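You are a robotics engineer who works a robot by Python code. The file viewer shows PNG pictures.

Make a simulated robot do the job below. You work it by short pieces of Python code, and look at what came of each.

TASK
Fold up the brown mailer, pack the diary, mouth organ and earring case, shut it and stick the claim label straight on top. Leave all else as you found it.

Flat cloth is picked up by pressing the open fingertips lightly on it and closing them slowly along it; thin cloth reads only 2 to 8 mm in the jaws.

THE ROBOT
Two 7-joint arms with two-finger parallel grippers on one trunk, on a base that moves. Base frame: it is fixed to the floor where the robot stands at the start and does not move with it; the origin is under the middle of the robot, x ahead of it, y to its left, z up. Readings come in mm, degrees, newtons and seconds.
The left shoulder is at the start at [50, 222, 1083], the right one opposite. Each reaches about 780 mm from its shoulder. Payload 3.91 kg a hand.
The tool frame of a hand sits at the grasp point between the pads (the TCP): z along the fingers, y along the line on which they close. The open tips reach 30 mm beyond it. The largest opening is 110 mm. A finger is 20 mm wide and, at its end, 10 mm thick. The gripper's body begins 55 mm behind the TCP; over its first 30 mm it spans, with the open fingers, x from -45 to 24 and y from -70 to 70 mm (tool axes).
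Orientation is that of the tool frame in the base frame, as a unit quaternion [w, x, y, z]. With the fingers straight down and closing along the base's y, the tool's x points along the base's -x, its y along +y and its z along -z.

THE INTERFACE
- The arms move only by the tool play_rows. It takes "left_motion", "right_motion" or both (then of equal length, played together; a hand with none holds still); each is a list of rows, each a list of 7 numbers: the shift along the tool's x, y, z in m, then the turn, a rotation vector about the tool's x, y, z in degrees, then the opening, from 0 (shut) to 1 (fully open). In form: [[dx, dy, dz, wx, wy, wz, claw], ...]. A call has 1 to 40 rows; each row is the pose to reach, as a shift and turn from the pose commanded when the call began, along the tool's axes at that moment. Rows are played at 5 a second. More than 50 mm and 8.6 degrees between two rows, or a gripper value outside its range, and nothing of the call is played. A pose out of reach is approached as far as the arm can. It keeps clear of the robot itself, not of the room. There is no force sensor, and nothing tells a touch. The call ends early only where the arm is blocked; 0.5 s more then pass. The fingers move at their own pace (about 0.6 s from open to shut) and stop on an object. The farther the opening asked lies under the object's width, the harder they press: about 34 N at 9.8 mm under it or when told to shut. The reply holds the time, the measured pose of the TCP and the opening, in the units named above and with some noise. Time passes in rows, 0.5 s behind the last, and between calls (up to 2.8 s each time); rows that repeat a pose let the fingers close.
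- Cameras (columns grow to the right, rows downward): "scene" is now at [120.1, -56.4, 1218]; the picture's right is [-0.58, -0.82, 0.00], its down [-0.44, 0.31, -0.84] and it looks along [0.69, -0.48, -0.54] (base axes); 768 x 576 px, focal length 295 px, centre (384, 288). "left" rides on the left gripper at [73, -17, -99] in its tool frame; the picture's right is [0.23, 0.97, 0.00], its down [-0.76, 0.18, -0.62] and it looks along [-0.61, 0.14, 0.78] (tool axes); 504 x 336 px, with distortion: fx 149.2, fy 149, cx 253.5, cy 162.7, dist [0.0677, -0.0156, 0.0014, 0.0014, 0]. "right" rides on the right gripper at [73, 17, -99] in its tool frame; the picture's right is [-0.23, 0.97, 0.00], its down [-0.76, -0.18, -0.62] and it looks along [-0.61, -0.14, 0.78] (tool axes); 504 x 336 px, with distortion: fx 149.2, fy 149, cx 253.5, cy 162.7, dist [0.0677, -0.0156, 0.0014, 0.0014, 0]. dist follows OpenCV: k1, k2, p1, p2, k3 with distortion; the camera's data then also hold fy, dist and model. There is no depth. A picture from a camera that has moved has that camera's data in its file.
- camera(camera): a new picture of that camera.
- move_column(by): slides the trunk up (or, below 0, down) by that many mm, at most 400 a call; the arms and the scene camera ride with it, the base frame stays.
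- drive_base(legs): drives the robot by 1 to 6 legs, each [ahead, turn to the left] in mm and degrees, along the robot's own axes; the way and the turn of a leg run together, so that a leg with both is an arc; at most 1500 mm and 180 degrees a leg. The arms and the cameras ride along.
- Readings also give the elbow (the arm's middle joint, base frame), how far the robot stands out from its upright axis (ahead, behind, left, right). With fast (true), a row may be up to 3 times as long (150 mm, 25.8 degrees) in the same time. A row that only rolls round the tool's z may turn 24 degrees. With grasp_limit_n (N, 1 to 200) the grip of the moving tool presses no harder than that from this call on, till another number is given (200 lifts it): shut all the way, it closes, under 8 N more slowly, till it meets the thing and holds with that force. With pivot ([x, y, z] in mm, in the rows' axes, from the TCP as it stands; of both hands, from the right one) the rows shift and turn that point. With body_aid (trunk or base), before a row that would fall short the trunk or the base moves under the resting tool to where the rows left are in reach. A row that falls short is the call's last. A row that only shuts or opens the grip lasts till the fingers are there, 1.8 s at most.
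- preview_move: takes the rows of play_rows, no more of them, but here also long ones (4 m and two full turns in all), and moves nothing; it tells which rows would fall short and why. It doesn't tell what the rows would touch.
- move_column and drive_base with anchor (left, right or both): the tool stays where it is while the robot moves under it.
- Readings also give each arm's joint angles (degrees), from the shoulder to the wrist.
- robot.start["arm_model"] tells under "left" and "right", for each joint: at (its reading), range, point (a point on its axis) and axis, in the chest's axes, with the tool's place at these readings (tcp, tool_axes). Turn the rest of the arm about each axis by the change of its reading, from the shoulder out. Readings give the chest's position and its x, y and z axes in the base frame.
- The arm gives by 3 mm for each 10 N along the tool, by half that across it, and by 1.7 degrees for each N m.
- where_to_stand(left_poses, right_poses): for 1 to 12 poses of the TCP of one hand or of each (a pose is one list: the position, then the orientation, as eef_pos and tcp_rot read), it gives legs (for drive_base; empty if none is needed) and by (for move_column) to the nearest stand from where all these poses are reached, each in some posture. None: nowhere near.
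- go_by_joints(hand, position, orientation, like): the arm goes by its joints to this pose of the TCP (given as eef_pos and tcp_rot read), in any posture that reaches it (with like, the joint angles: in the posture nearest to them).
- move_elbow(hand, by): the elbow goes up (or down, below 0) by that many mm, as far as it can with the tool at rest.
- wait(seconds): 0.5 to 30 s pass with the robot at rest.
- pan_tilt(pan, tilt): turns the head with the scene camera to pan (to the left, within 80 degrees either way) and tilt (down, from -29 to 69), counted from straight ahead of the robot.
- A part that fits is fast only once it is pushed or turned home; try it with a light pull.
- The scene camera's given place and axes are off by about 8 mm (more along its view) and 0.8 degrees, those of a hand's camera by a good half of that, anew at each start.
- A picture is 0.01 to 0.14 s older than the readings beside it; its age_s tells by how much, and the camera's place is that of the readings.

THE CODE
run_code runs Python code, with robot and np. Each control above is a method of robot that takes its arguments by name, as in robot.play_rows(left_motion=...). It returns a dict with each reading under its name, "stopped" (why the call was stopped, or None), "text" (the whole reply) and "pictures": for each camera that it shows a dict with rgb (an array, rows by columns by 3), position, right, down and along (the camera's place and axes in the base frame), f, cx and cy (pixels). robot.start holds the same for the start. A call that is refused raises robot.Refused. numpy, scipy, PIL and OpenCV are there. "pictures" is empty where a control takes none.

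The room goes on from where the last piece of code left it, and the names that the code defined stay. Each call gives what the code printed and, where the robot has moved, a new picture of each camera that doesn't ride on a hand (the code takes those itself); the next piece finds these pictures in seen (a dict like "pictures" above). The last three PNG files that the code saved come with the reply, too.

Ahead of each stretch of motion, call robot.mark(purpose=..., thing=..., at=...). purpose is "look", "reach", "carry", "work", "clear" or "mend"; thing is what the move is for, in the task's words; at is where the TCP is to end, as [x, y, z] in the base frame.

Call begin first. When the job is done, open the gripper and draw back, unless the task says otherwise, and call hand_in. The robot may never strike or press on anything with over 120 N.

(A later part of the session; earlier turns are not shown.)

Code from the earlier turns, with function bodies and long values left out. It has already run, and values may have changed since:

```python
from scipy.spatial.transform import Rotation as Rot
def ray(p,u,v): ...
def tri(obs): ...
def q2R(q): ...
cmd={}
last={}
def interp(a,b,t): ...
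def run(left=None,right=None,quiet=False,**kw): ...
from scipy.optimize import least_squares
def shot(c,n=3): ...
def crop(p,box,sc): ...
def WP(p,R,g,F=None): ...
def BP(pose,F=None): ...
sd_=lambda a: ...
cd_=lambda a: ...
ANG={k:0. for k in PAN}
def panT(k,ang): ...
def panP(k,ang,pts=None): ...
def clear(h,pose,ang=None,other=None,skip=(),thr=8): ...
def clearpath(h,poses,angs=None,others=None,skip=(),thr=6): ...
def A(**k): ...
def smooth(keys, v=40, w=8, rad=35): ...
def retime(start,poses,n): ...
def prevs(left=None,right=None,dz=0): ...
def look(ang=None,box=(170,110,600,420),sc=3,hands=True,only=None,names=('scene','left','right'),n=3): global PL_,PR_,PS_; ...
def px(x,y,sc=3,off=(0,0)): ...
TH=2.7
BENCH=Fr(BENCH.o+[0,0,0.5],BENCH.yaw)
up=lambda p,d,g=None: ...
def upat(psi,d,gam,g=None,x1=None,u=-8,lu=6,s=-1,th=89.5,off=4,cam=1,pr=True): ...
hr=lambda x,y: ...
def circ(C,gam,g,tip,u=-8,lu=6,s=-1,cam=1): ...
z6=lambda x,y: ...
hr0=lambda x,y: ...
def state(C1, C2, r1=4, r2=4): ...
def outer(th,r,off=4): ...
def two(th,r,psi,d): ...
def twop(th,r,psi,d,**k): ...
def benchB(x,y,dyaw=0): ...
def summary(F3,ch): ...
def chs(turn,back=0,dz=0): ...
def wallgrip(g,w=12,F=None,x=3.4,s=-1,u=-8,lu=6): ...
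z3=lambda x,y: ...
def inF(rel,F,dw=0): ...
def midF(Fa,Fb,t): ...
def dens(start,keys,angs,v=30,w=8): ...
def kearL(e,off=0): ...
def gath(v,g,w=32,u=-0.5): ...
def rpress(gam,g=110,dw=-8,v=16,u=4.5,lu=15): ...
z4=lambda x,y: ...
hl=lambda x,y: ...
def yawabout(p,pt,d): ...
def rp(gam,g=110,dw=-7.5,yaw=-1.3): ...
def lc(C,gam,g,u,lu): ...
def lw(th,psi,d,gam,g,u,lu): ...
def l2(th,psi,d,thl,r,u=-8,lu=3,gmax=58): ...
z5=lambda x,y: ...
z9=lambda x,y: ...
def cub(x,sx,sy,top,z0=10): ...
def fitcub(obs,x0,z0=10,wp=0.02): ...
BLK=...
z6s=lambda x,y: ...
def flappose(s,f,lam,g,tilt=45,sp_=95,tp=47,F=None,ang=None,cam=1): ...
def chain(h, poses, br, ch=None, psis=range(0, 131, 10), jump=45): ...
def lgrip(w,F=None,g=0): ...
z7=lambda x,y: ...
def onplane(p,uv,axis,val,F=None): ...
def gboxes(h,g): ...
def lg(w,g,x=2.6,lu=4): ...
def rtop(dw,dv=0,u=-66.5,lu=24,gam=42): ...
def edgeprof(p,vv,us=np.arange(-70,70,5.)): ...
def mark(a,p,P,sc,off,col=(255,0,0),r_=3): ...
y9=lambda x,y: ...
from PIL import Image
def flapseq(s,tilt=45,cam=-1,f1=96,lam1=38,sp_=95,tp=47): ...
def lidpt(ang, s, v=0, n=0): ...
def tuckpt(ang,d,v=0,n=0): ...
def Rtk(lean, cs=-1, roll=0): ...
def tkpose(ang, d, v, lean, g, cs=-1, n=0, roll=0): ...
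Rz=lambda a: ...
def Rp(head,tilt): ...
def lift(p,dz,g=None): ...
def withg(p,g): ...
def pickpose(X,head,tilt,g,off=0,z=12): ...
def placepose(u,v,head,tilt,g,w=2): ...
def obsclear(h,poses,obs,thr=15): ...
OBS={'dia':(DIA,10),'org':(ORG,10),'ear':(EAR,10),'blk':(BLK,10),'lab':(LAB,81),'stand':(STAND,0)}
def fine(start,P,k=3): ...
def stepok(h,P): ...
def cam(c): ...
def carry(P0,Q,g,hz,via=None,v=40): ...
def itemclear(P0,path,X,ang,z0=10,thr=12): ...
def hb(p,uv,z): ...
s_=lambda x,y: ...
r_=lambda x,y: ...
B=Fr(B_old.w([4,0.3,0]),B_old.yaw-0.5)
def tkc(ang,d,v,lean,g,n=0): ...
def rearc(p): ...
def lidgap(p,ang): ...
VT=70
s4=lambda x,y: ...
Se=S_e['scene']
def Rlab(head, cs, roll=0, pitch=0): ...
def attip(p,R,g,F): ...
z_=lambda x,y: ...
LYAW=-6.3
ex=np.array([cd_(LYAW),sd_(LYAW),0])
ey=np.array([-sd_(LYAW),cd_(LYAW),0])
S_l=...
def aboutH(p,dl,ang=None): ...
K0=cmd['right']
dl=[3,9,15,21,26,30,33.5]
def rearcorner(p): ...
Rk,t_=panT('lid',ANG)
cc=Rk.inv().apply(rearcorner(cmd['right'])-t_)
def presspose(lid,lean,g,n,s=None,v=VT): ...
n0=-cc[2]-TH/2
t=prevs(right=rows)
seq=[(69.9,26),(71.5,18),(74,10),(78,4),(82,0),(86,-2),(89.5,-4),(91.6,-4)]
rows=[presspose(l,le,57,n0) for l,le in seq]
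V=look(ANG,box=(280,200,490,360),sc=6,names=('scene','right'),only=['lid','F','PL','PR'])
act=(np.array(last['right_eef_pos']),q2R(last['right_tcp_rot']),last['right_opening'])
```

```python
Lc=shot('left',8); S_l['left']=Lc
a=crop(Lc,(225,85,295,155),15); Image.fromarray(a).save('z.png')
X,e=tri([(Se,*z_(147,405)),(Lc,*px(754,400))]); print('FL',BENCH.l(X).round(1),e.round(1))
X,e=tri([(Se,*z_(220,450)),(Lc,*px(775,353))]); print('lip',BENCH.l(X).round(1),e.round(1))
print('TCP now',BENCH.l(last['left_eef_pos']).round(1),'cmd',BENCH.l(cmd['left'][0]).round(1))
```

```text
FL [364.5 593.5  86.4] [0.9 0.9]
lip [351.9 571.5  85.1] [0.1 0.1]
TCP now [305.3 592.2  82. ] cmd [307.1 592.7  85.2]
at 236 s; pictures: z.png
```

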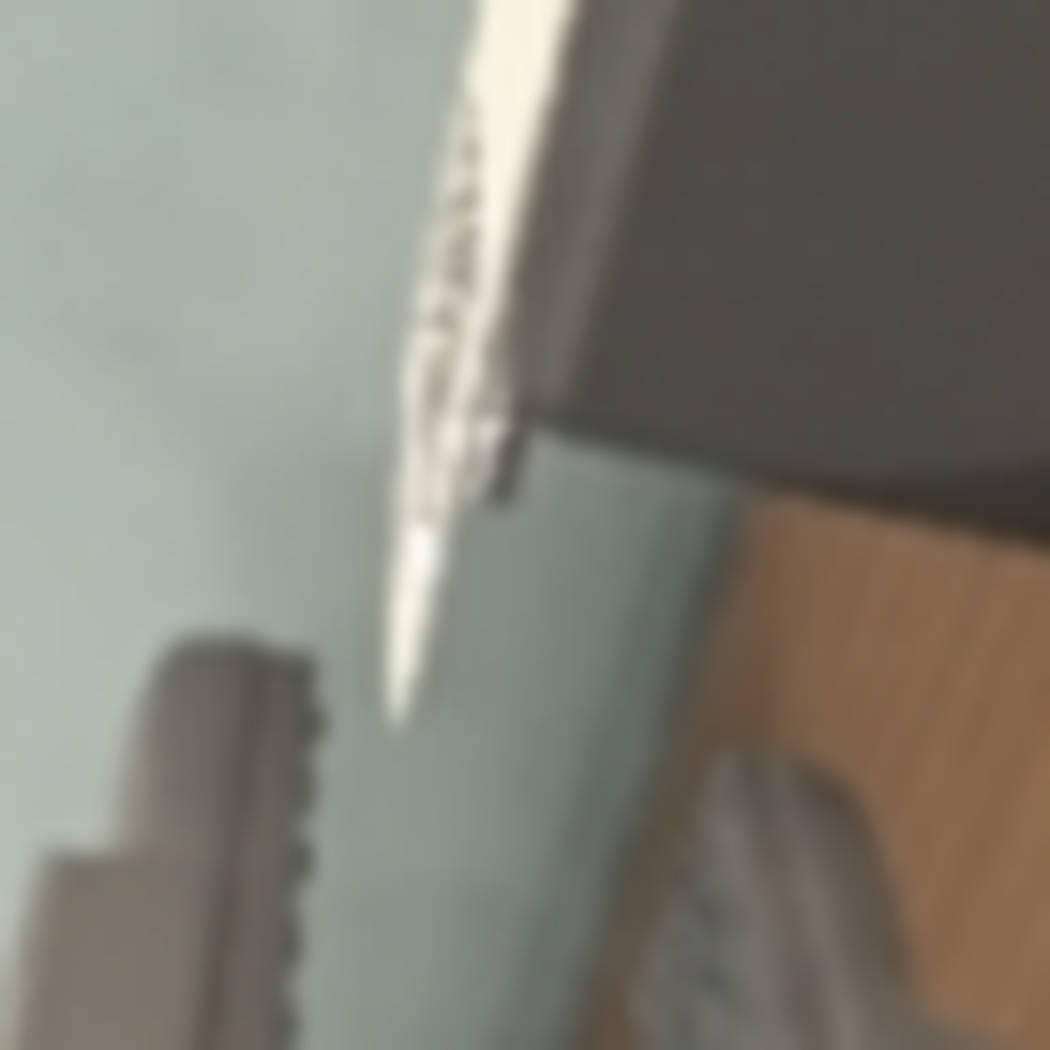

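```python
FLc=np.array([364.8,593.7,86.0])
pick=attip(FLc+ex*14-ey*8.5+np.array([1.6,0.4,3.0]),Rlab(LYAW,-1),0,BENCH)
PLt=[up(pick,26,24),up(pick,10,20),up(pick,2,16),withg(pick,12),withg(pick,0)]
Rw=attip([-40,-62,140],Rtk(0,1),0,B); r0=cmd['right']
PRt=retime(r0,smooth([r0,lift(r0,45,45),Rw],10,3,rad=30),5)
lay=attip([46,47,92],Rlab(-90,-1,8),0,B)
m1=lift(pick,55); m2=lift(lay,45); mid=interp(m1,m2,0.5)
print(stepok('left',PLt),stepok('right',PRt))
t=prevs(PLt+[m1,interp(m1,m2,0.25),mid,interp(m1,m2,0.75),m2,lay,up(lay,50)],PRt); print(t)
if 'every row' in t:
    robot.mark(purpose='reach',thing='claim label',at=[float(x) for x in pick[0]])
    r=run(PLt,PRt)
    V=look(ANG,box=(60,140,500,380),sc=3.5,only=['lid','F','PL','PR']); S_p=V
    print(BENCH.l(last['left_eef_pos']).round(1))
```

```text
[17.3  0. ] [34.3  1. ]
every row is in reach
left B [ 79.2 526.3  85.6] err [-1.5 -0.5 -0.7] rot [-0.2  0.1 -0. ] open 0.0 q [19, 39, 0, 49, -32, 34, 156]
right B [-40.3 -62.3 168.7] err [-0.3 -0.3 -1.3] rot [ 0.  -0.2 -0.3] open 0.1 q [90, 26, -94, 96, -90, 86, -18]
t 237.7 stopped None chest [130.2, -427.2, 1200.4]
[348.  587.   88.3]
at 238 s; pictures: scene, s.png, h.png
```

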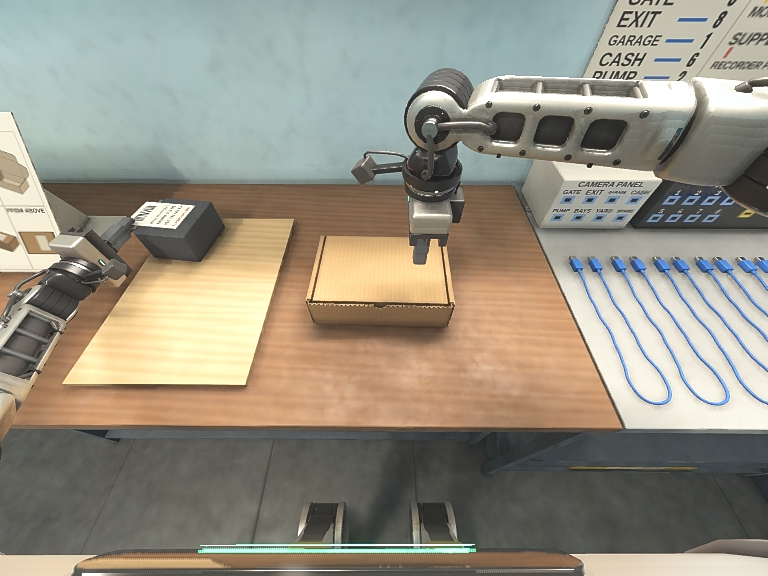

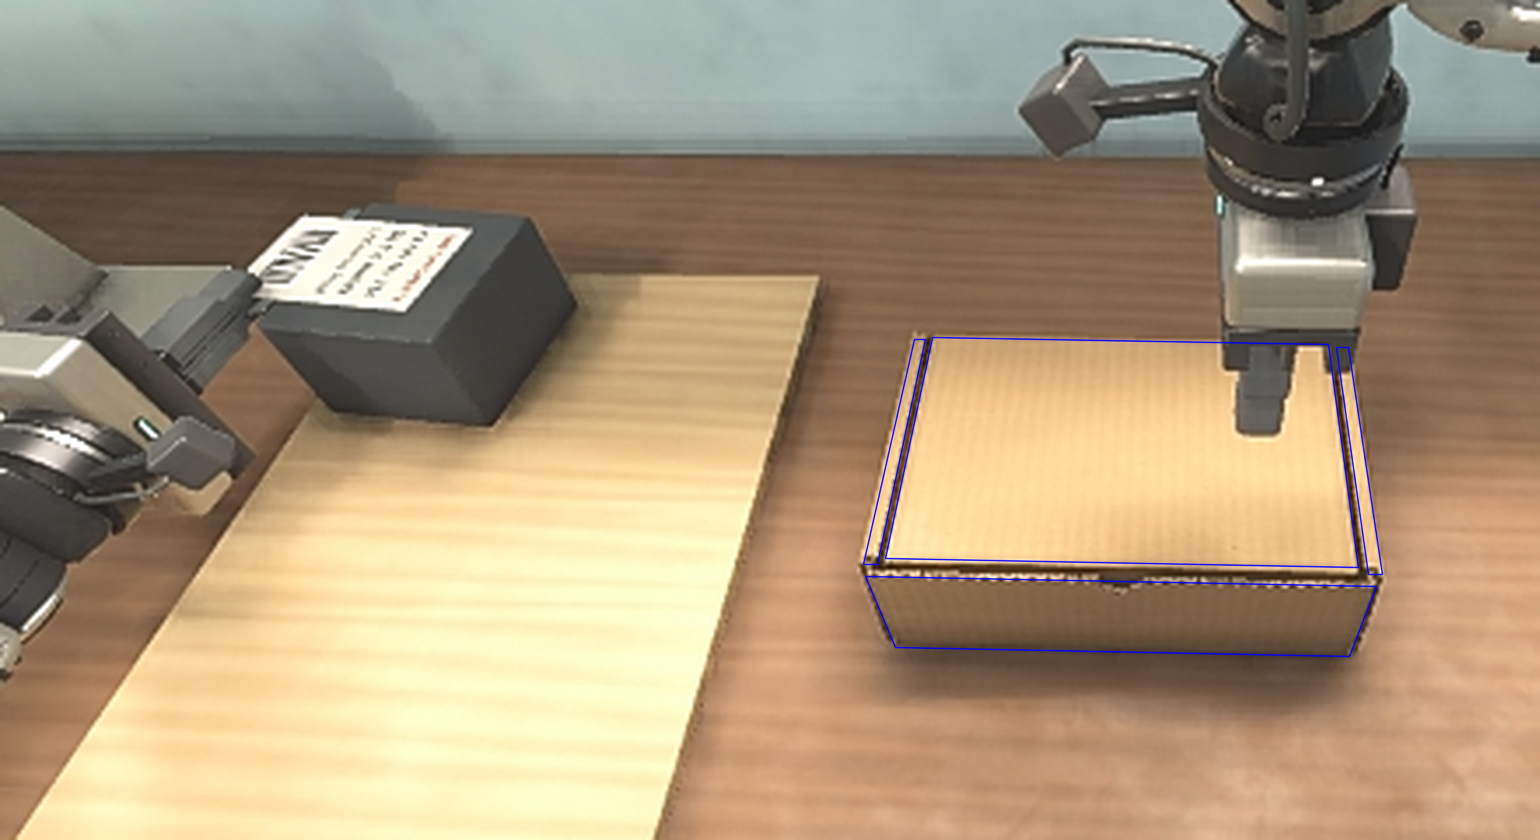

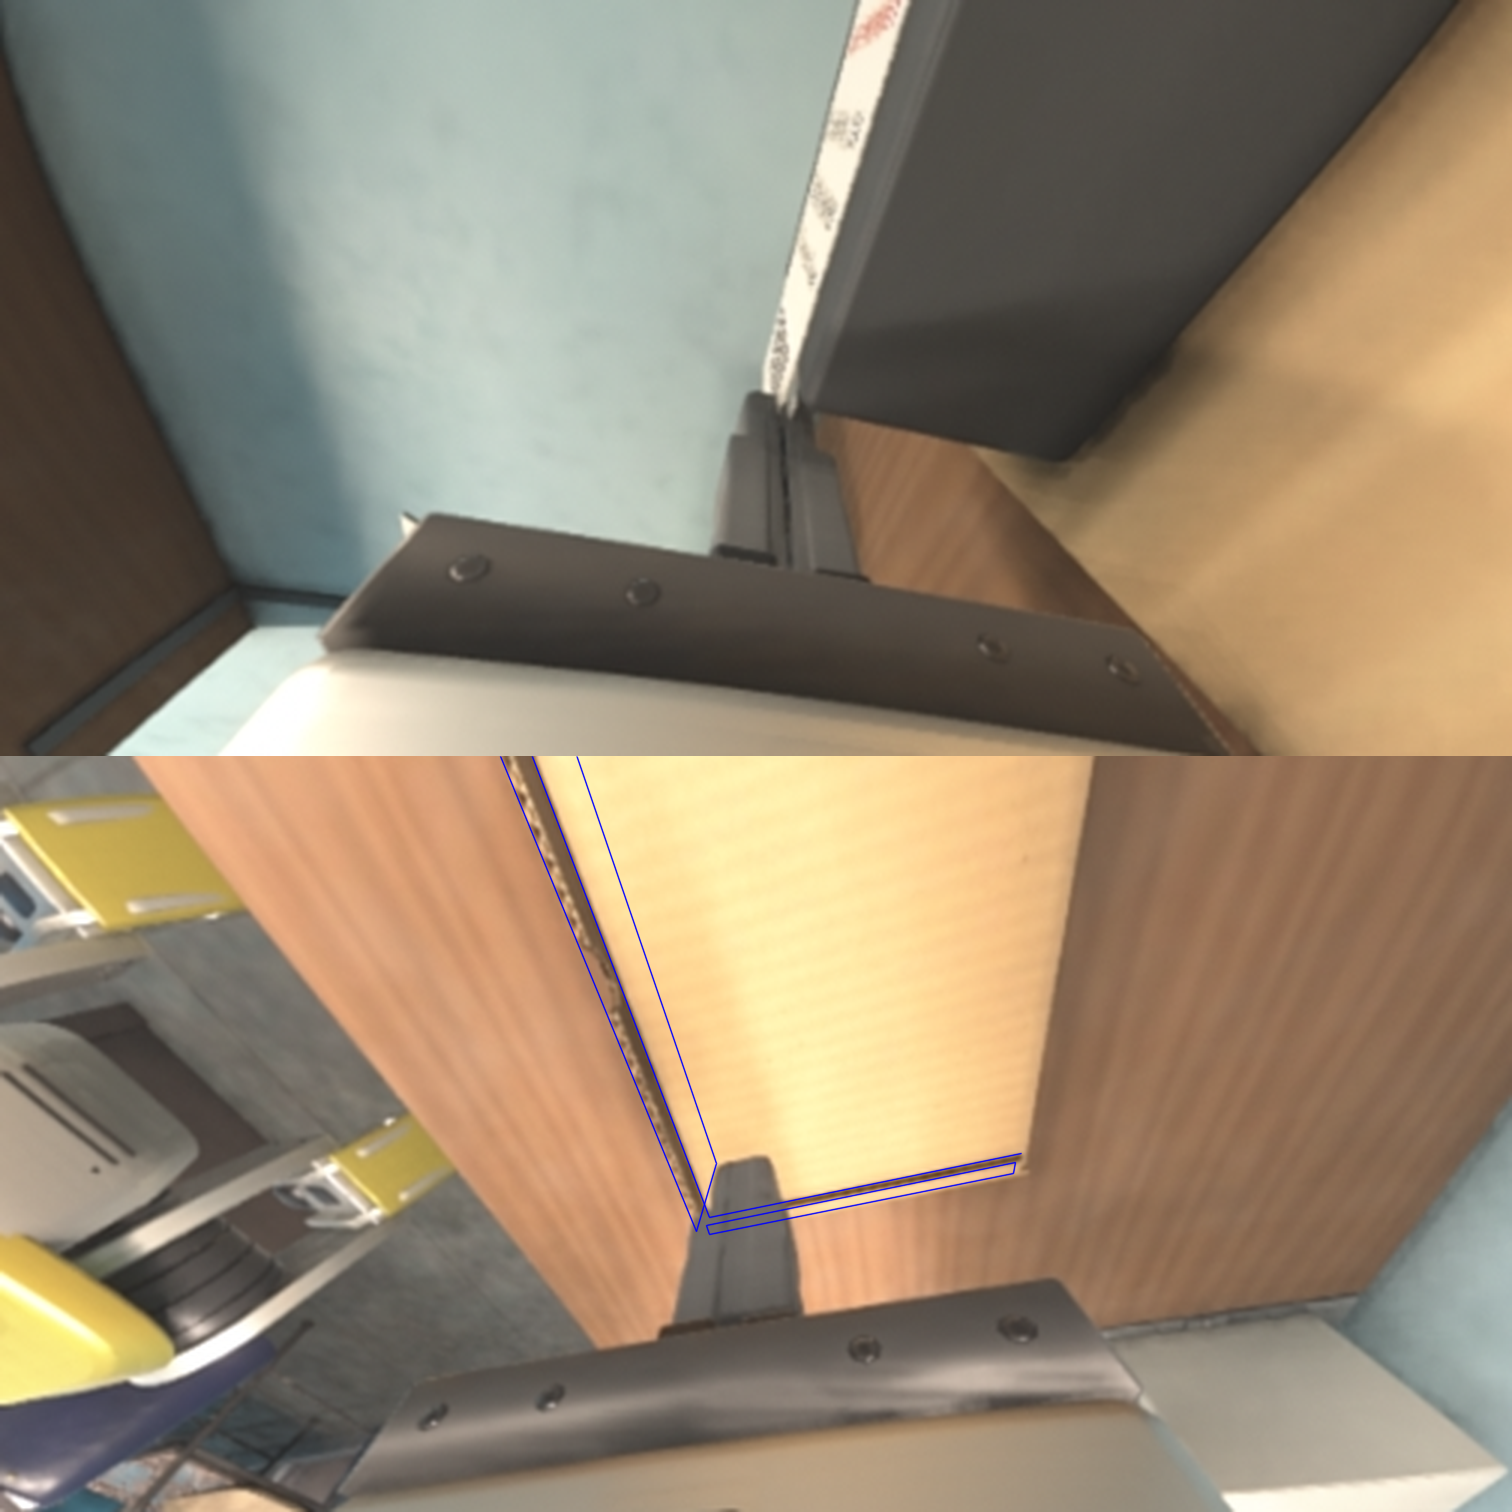

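```python
PK=cmd['left']
def sh(p,d): return (p[0]+BENCH.R.apply(d),p[1],p[2])
rows=[sh(PK,ey*a_+np.array([0,0,b_])) for a_,b_ in((2,4),(5,11),(8,21),(10,34))]
robot.mark(purpose='carry',thing='claim label',at=[float(x) for x in rows[-1][0]])
r=run(left=rows)
V=look(None,box=(60,150,260,300),sc=7,names=('scene','left'),n=5); S_q=V
```

```text
left B [ 82.4 537.2 118.4] err [ 0.7  0.5 -1.9] rot [-0.1  0.2 -0.1] open 0.0 q [19, 44, -3, 54, -31, 31, 162]
right B [-40.4 -62.1 168.2] err [-0.4 -0.1 -1.8] rot [-0.1 -0.1 -0.3] open 0.1 q [90, 26, -94, 96, -90, 86, -18]
t 238.9 stopped None chest [130.4, -427.2, 1200.4]
at 239 s; pictures: scene, s.png, h.png
```

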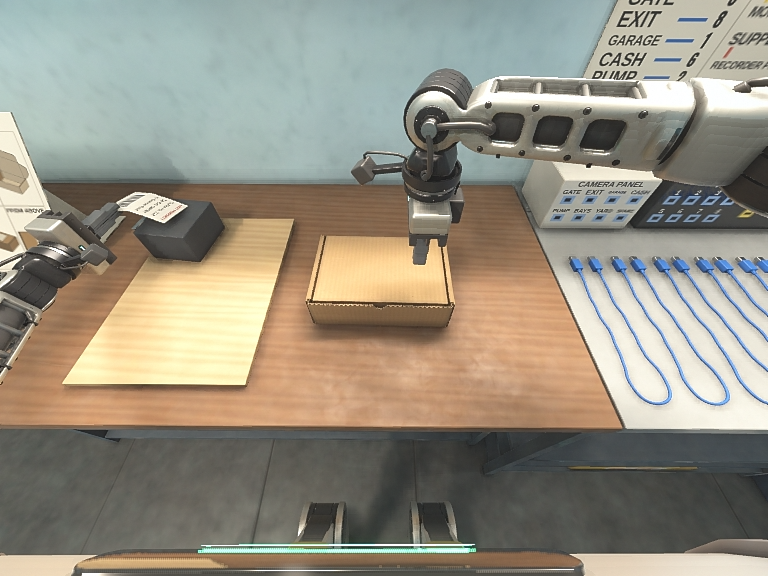

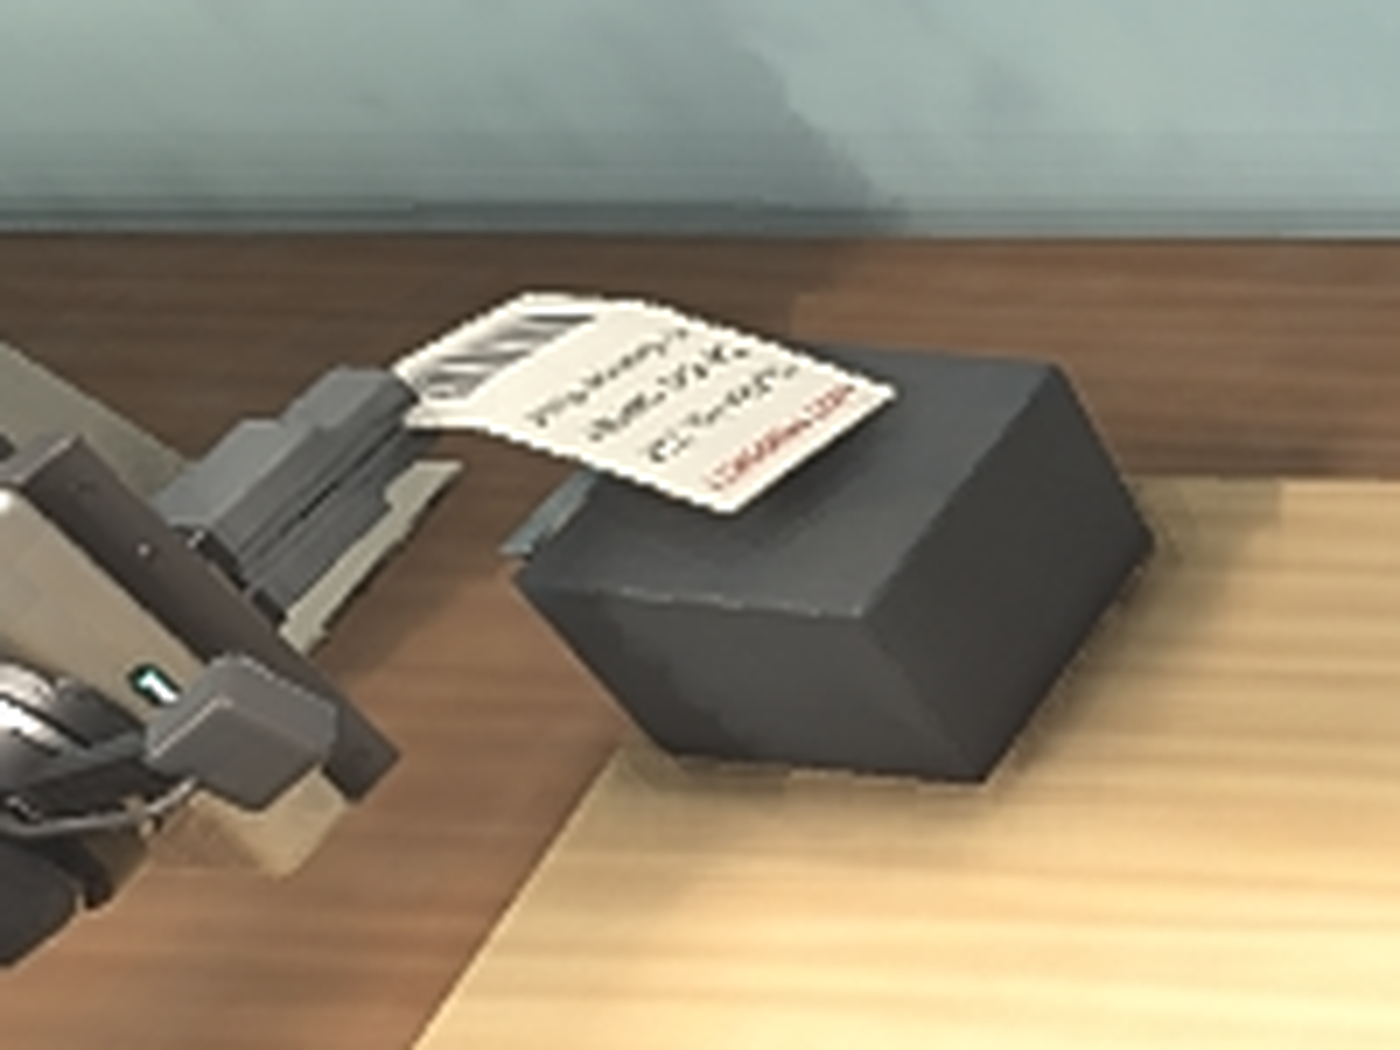

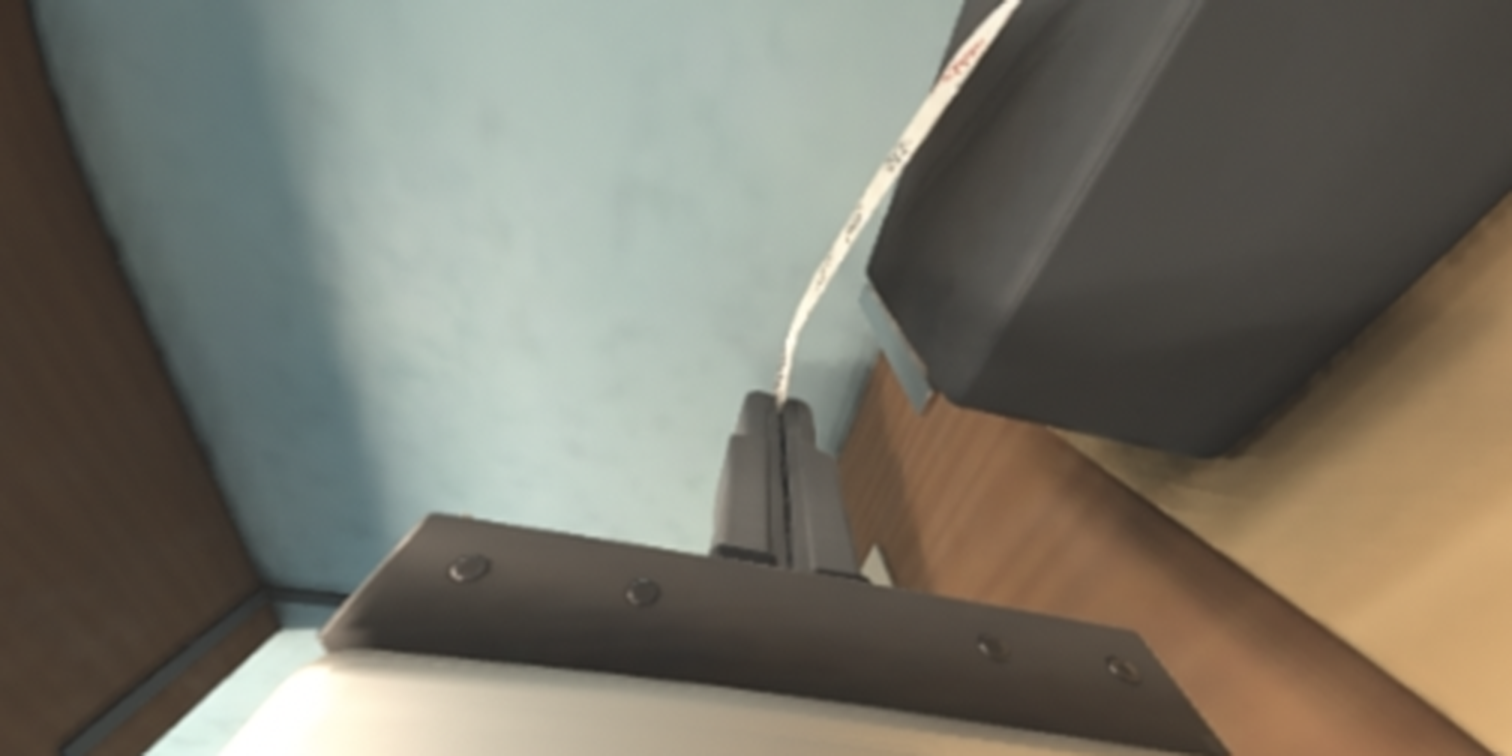

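```python
Sq=S_q['scene']; Lq=S_q['left']; q7=lambda x,y:px(x,y,7,(60,150))
def actual(h): return (np.array(last[h+'_eef_pos'],float),q2R(last[h+'_tcp_rot']),last[h+'_opening'])
LL,LW=114.,76.5
def labpt(x,a,b):
    # x=(edge z, end x, yaw, bend1, bend2, first hinge); a along label from the barcode end, b across from the pinched edge; tool frame
    s1=x[5]; s2=(LL+s1)/2; p=np.zeros(2); th=0; rem=a
    for L_,d in((s1,0),(s2-s1,x[3]),(99,x[4])):
        th+=d; l=min(rem,L_); p+=l*np.array([cd_(th),sd_(th)]); rem-=l
    v=np.array([p[0],p[1],b]); return Rot.from_euler('y',x[2],degrees=True).apply(v)+[x[1],0,x[0]]
def labW(pose,x,a,b): return pose[0]+pose[1].apply(labpt(x,a,b))
def fitlab(obs,x0,pr=(0.1,0.1,0.05,0.02,0.05,0.1)):
    def f(x):
        r=[]
        for p,pose,uv,ab in obs:
            o,d=ray(p,*uv); e=np.cross(labW(pose,x,*ab)-o,d); r+=[e@p['right'],e@p['down']]
        return np.concatenate([r,np.array(pr)*(x-np.array(x0))])
    s=least_squares(f,x0); print(s.x.round(1),'res',s.fun[:-6].round(1)); return s.x
aL=actual('left')
obsL=[(Sq,aL,q7(728,515),(LL,0)),(Sq,aL,q7(897,392),(LL,LW)),(Sq,aL,q7(525,293),(0,LW)),(Sq,aL,q7(470,427),(38,0)),(Sq,aL,q7(635,302),(38,LW))]
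XL=fitlab(obsL,[16,-8.5,0,15,3,38])
a=crop(Lq,(230,0,360,150),7); mark(a,Lq,[labW(aL,XL,s_,b_) for s_ in(0,XL[5],76,LL) for b_ in(0,LW)],7,(230,0)); Image.fromarray(a).save('h.png')
a=crop(Sq,(105,180,205,235),14); mark(a,Sq,[labW(aL,XL,s_,b_) for s_ in(0,XL[5],76,LL) for b_ in(0,LW)],14,(105,180)); Image.fromarray(a).save('s.png')
print([BENCH.l(labW(aL,XL,s_,0)).round(1).tolist() for s_ in(0,38,76,LL)])
```

```text
[ 7.7  1.4  3.2  2.5 26.4 38.5] res [ 4.9 -1.5 -4.7  1.  -3.4 -0.3  4.9  2.2 -2.5 -1.2]
[[358.9, 595.6, 121.1], [352.6, 558.1, 121.1], [346.2, 520.7, 119.6], [340.6, 487.8, 101.4]]
at 239 s; pictures: h.png, s.png
```

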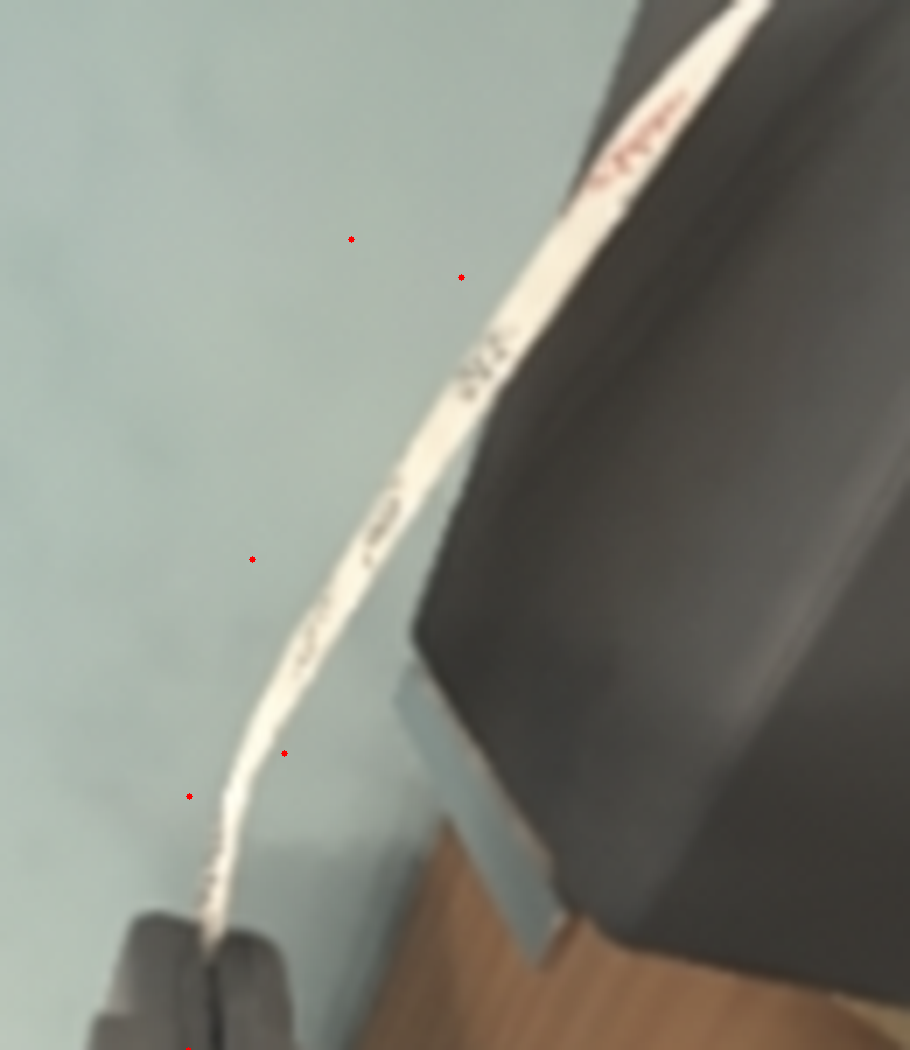

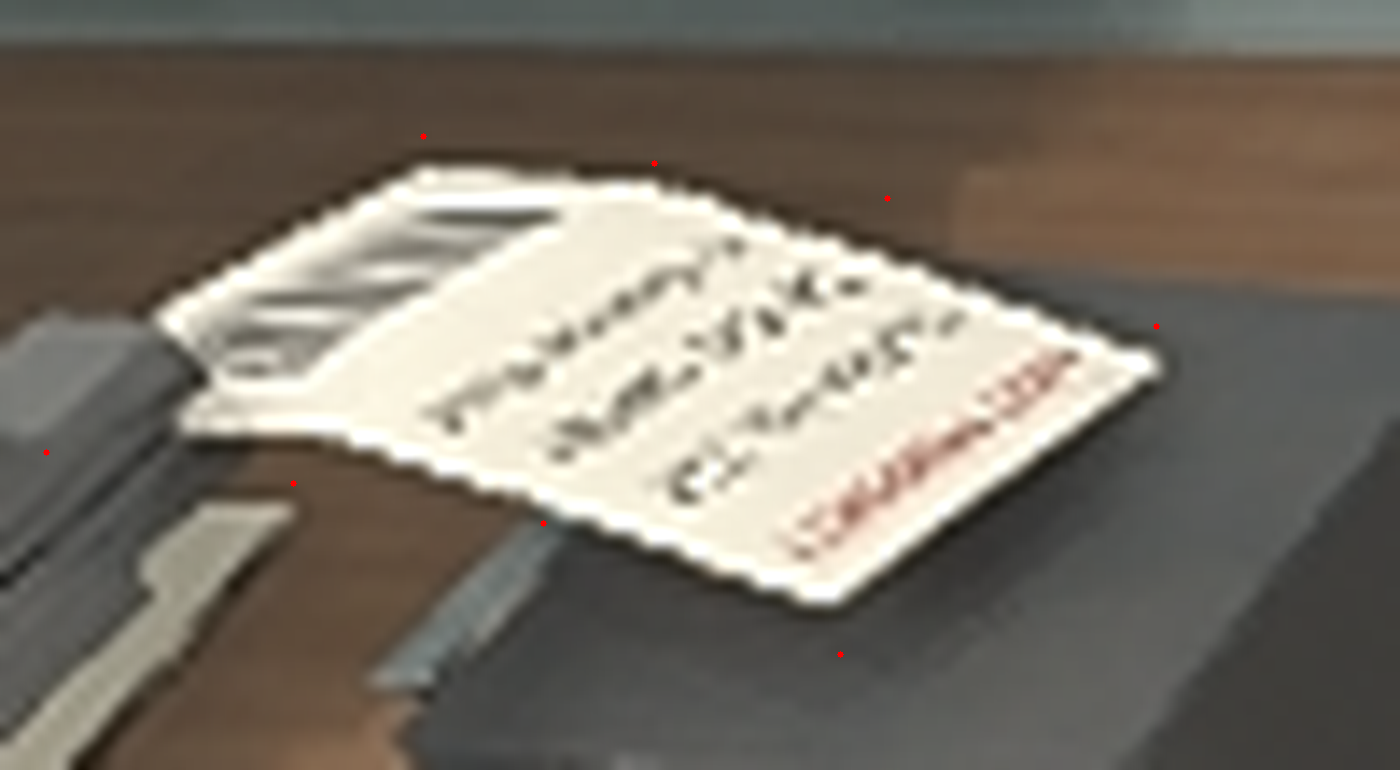

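```python
def labpt(x,a,b):
    # x=(edge z, end x, yaw, bend1, bend2, first hinge, sag across, sag along)
    s1=x[5]; s2=(LL+s1)/2; p=np.zeros(2); th=0; rem=a
    for L_,d in((s1,0),(s2-s1,x[3]),(999,x[4])):
        th+=d; l=min(rem,L_); p+=l*np.array([cd_(th),sd_(th)]); rem-=l
    v=np.array([p[0]+x[1],p[1],b+x[0]-24])
    return (Rot.from_euler('y',x[2],degrees=True)*Rot.from_euler('x',-x[6],degrees=True)*Rot.from_euler('z',x[7],degrees=True)).apply(v)+[0,0,24]
def fitlab(obs,x0,pr=(0.3,0.3,0.05,0.02,0.05,0.1,0.02,0.05)):
    def f(x):
        r=[]
        for o_ in obs:
            p,pose,uv,ab=o_[:4]; o,d=ray(p,*uv); Pa=labW(pose,x,*ab)
            if len(o_)==4: e=np.cross(Pa-o,d); r+=[e@p['right'],e@p['down']]
            else: n=np.cross(labW(pose,x,*o_[4])-Pa,d); r.append((Pa-o)@n/np.linalg.norm(n))
        return np.concatenate([r,np.array(pr)*(x-np.array(x0))])
    s=least_squares(f,x0); print(s.x.round(1),'res',s.fun[:-8].round(1)); return s.x
q14=lambda x,y:px(x,y,14,(105,180)); h7=lambda x,y:px(x,y,7,(230,0))
obsL=[(Sq,aL,q14(838,606),(LL,0)),(Sq,aL,q14(1168,362),(LL,LW)),(Sq,aL,q14(422,167),(0,LW)),(Sq,aL,q14(320,433),(38,0)),(Sq,aL,q14(650,180),(38,LW)),
 (Sq,aL,q14(200,433),(0,0),(30,0)),(Sq,aL,q14(160,316),(0,0),(0,LW)),(Sq,aL,q14(580,520),(40,0),(70,0)),(Sq,aL,q14(880,255),(40,LW),(70,LW)),
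 (Lq,aL,h7(222,800),(0,LW)),(Lq,aL,h7(255,712),(38,LW)),(Lq,aL,h7(400,462),(40,LW),(70,LW)),(Lq,aL,h7(605,140),(LL,LW)),(Lq,aL,h7(690,110),(80,0),(LL,0)),(Lq,aL,h7(380,567),(40,0),(70,0))]
XL=fitlab(obsL,[16,-8.5,0,15,3,38,5,0])
a=crop(Lq,(230,0,360,150),7); mark(a,Lq,[labW(aL,XL,s_,b_) for s_ in(0,XL[5],76,LL) for b_ in(0,LW)],7,(230,0)); Image.fromarray(a).save('h.png')
a=crop(Sq,(105,180,205,235),14); mark(a,Sq,[labW(aL,XL,s_,b_) for s_ in(0,XL[5],76,LL) for b_ in(0,LW)],14,(105,180)); Image.fromarray(a).save('s.png')
for b_ in(0,LW): print([BENCH.l(labW(aL,XL,s_,b_)).round(1).tolist() for s_ in(0,38,76,LL)])
```

```text
[ 15.6  -5.8  -1.   35.  -26.2  56.1   8.    1.5] res [-0.  -1.  -2.3  1.4 -1.2  0.6 -0.4  3.1 -0.3 -0.5  1.7 -0.6  0.5  1.  10.5  0.7 -9.5 -4.5  0.2 -1.9 -1.8 -2.4 -1.2]
[[367.5, 601.8, 122.4], [363.8, 563.9, 121.4], [358.9, 530.2, 109.2], [354.1, 494.7, 98.8]]
[[442.9, 594.6, 111.6], [439.2, 556.8, 110.6], [434.3, 523.0, 98.4], [429.5, 487.6, 88.0]]
at 239 s; pictures: h.png, s.png
```

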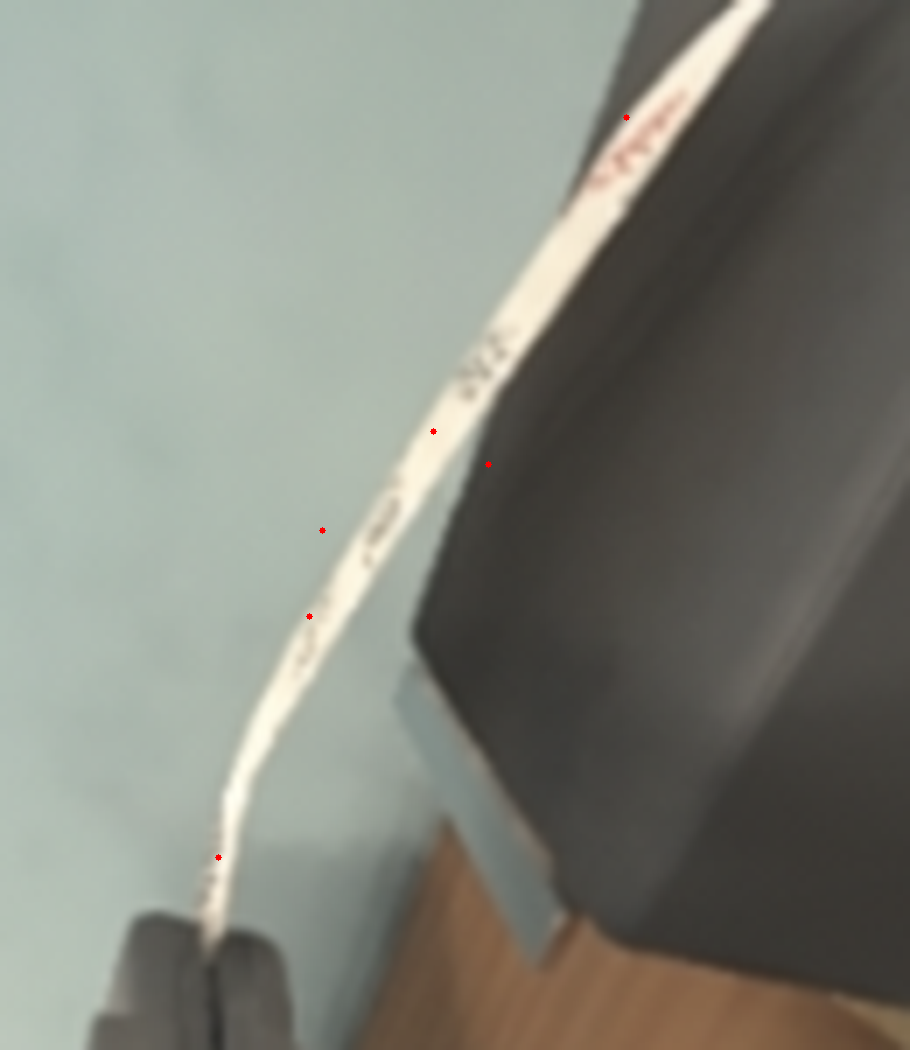

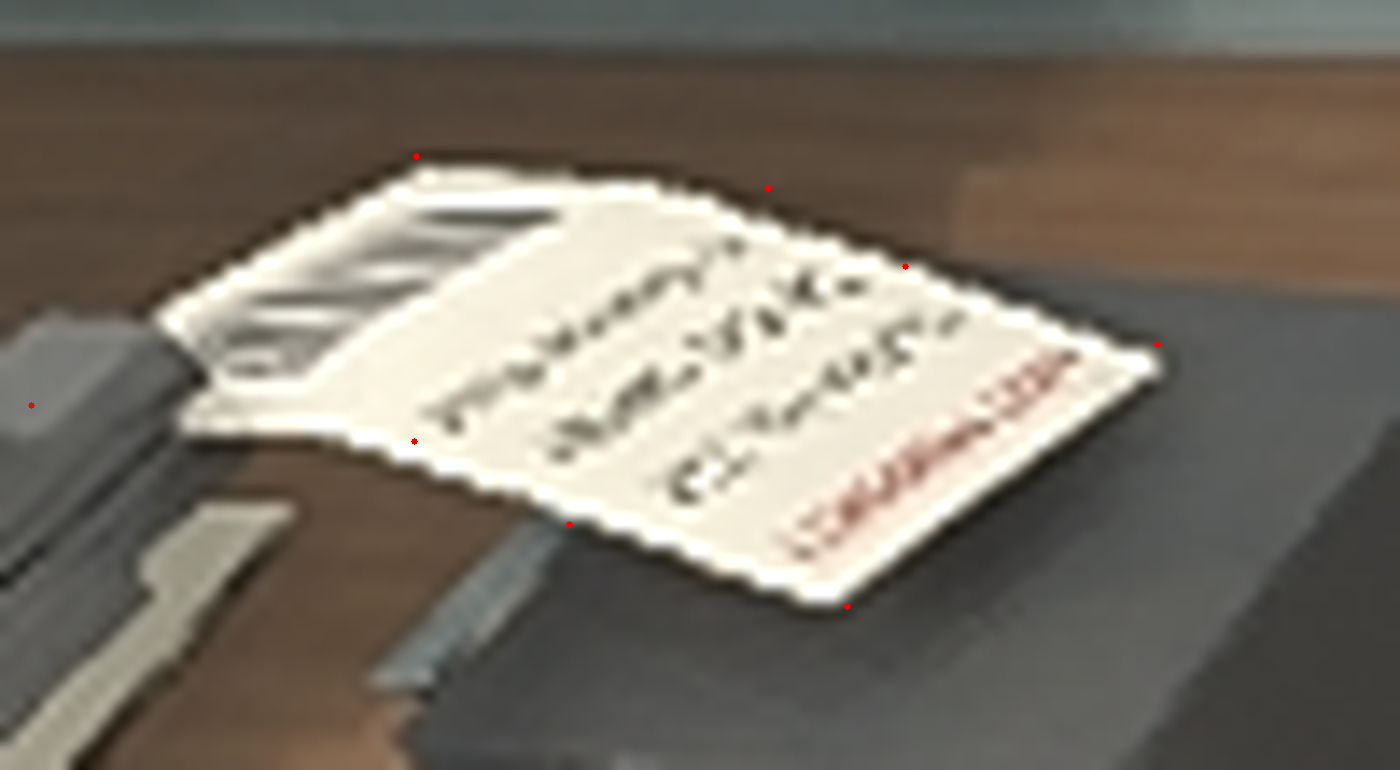

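```python
obsL=[(Sq,aL,q14(838,606),(LL,0)),(Sq,aL,q14(1168,362),(LL,LW)),(Sq,aL,q14(422,167),(0,LW)),(Sq,aL,q14(320,433),(38,0)),(Sq,aL,q14(650,180),(38,LW)),
 (Sq,aL,q14(200,433),(0,0),(30,0)),(Sq,aL,q14(160,316),(0,0),(0,LW)),(Sq,aL,q14(580,520),(42,0),(70,0)),(Sq,aL,q14(880,255),(42,LW),(70,LW)),
 (Lq,aL,h7(222,800),(0,LW),(30,LW)),(Lq,aL,h7(400,462),(42,LW),(70,LW)),(Lq,aL,h7(605,140),(LL,LW)),(Lq,aL,h7(690,110),(80,0),(LL,0)),(Lq,aL,h7(380,567),(42,0),(70,0))]
XL=fitlab(obsL,[16,-8.5,0,15,3,38,5,0],pr=(0.3,0.3,0.05,0.02,0.05,0.5,0.02,0.05))
a=crop(Lq,(230,0,360,150),7); mark(a,Lq,[labW(aL,XL,s_,b_) for s_ in(0,XL[5],76,LL) for b_ in(0,LW)],7,(230,0)); Image.fromarray(a).save('h.png')
a=crop(Sq,(105,180,205,235),14); mark(a,Sq,[labW(aL,XL,s_,b_) for s_ in(0,XL[5],76,LL) for b_ in(0,LW)],14,(105,180)); Image.fromarray(a).save('s.png')
for b_ in(0,LW): print([BENCH.l(labW(aL,XL,s_,b_)).round(1).tolist() for s_ in(0,38,76,LL)])
```

```text
[15.6 -7.3 -1.2 12.   5.9 38.8  8.2  2.8] res [ 0.3 -2.1 -1.7  0.4 -1.2  1.7 -0.1  3.8  0.3  0.3  1.4  0.2  1.   1.1 -3.   0.1 -2.5 -2.6 -1.1 -1.2]
[[367.7, 603.1, 122.6], [364.0, 565.4, 120.8], [359.3, 528.9, 111.4], [354.1, 493.6, 98.3]]
[[443.1, 596.3, 111.4], [439.4, 558.5, 109.6], [434.6, 522.0, 100.3], [429.5, 486.7, 87.1]]
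at 239 s; pictures: h.png, s.png
```

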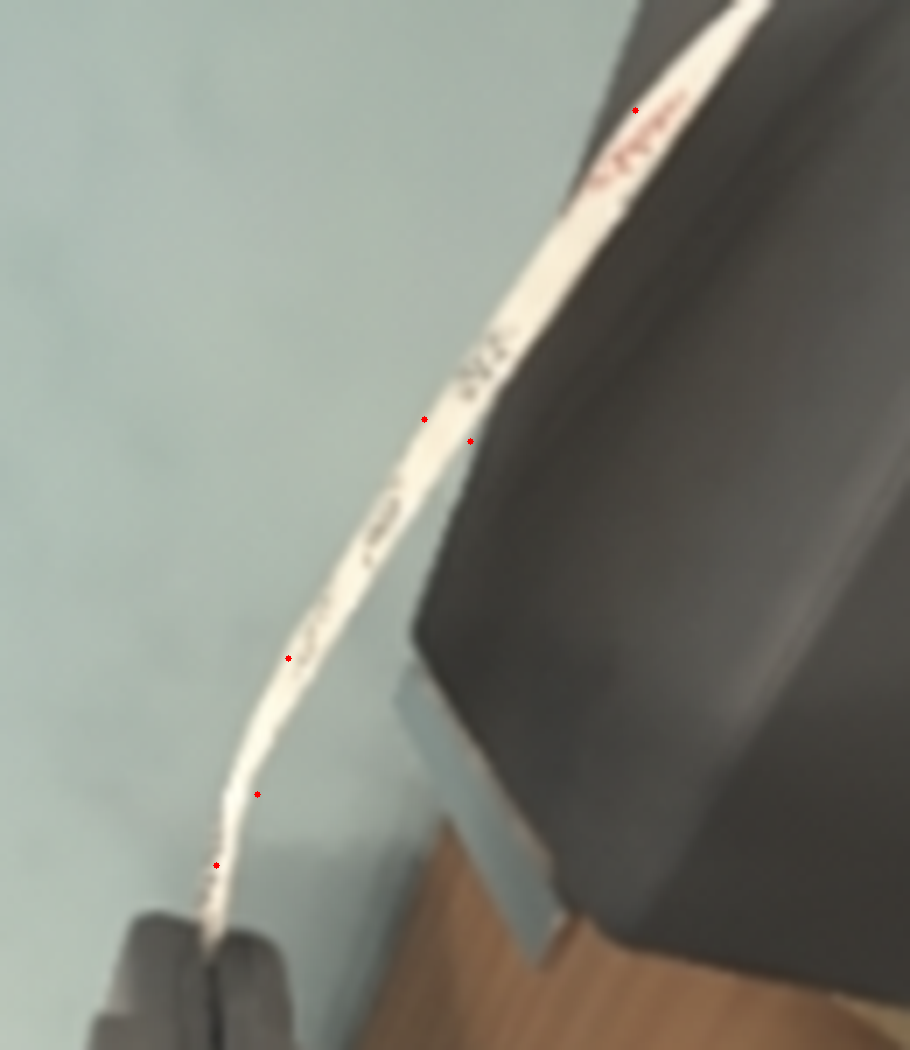

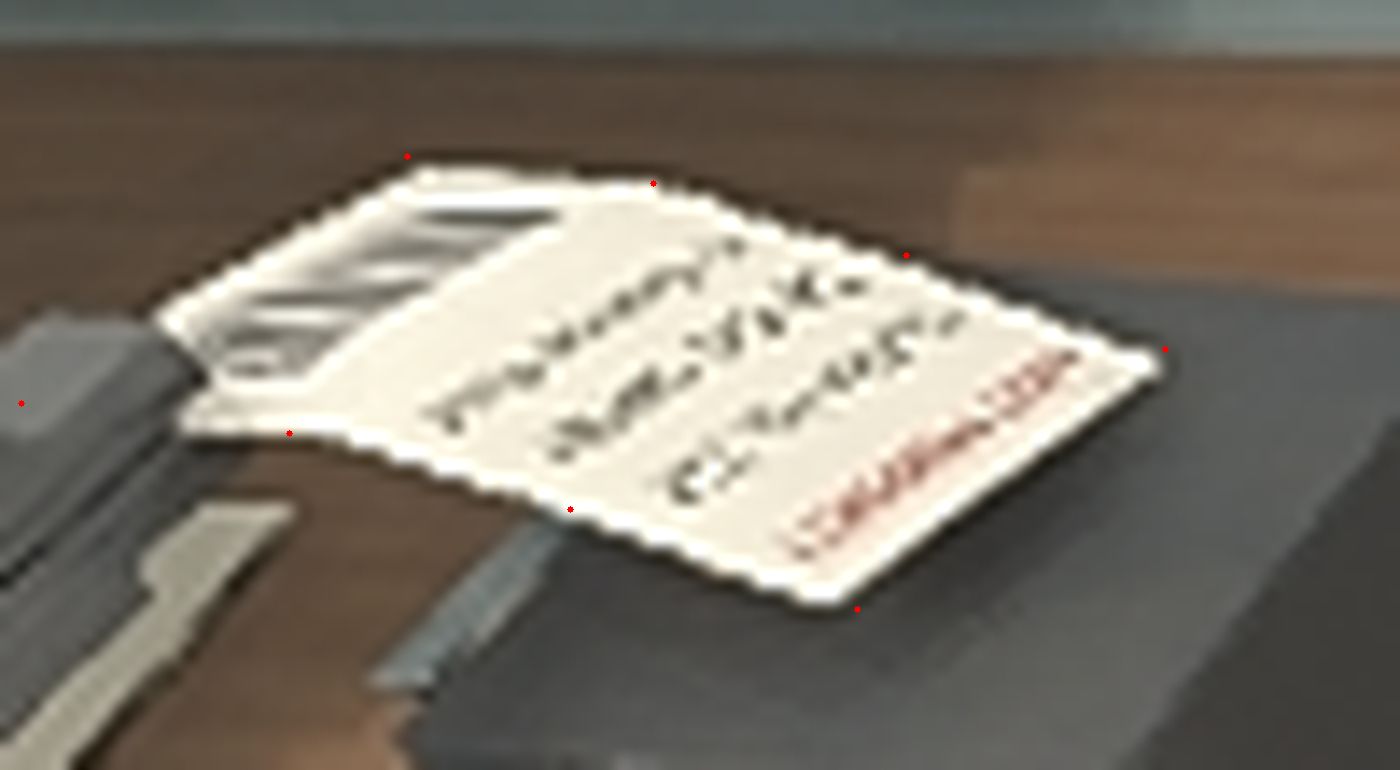

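```python
c=cmd['left']
hovL=attip([48,47,146],Rlab(-90,-1,0),0,B)
m1=lift(c,44); m2=interp(m1,hovL,0.6); m2=(np.array([m2[0][0],m2[0][1],m1[0][2]+2]),m2[1],0.)
PLt=smooth([c,m1,m2,hovL],32,6.5,rad=[25,100])
fl=fine(c,PLt); clearpath('left',fl,A(),cmd['right'],thr=20); obsclear('left',fl,{k:OBS[k] for k in('stand',)}|{'blk':(np.r_[BLK[:5],76],10)},40); print(len(PLt),stepok('left',PLt))
lay=attip([50,47,89],Rlab(-90,-1,0),0,B)
t=prevs(left=PLt+[lay,up(lay,50)]); print(t)
if 'every row' in t:
    robot.mark(purpose='carry',thing='claim label',at=[float(x) for x in hovL[0]])
    r=run(left=PLt)
    V=look(None,box=(270,160,490,350),sc=6,n=5); S_h=V
```

```text
left clear: {('body', 'K'): (16.5, 47), ('body', 'KL'): (18.0, 47), ('body', 'SL'): (14.0, 47), ('body', 'PL'): (14.0, 47), ('body', 'IL'): (18.0, 47)}
left obs: {('fin+', 'blk'): (38.5, 0), ('body', 'blk'): (34.0, 21), ('wr', 'blk'): (25.1, 41)}
16 [31.1  5.7]
every row is in reach
left B [ 48.3  78.3 143.4] err [ 0.3  1.3 -2.6] rot [ 0.  -0.1  0. ] open 0.0 q [52, 26, -60, 51, -29, 72, 167]
right B [-40.4 -61.9 168.3] err [-0.4  0.1 -1.7] rot [-0.1 -0.1 -0.3] open 0.1 q [90, 26, -94, 96, -90, 86, -18]
t 242.5 stopped None chest [130.5, -425.9, 1200.8]
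at 242 s; pictures: scene, s.png, h.png
```

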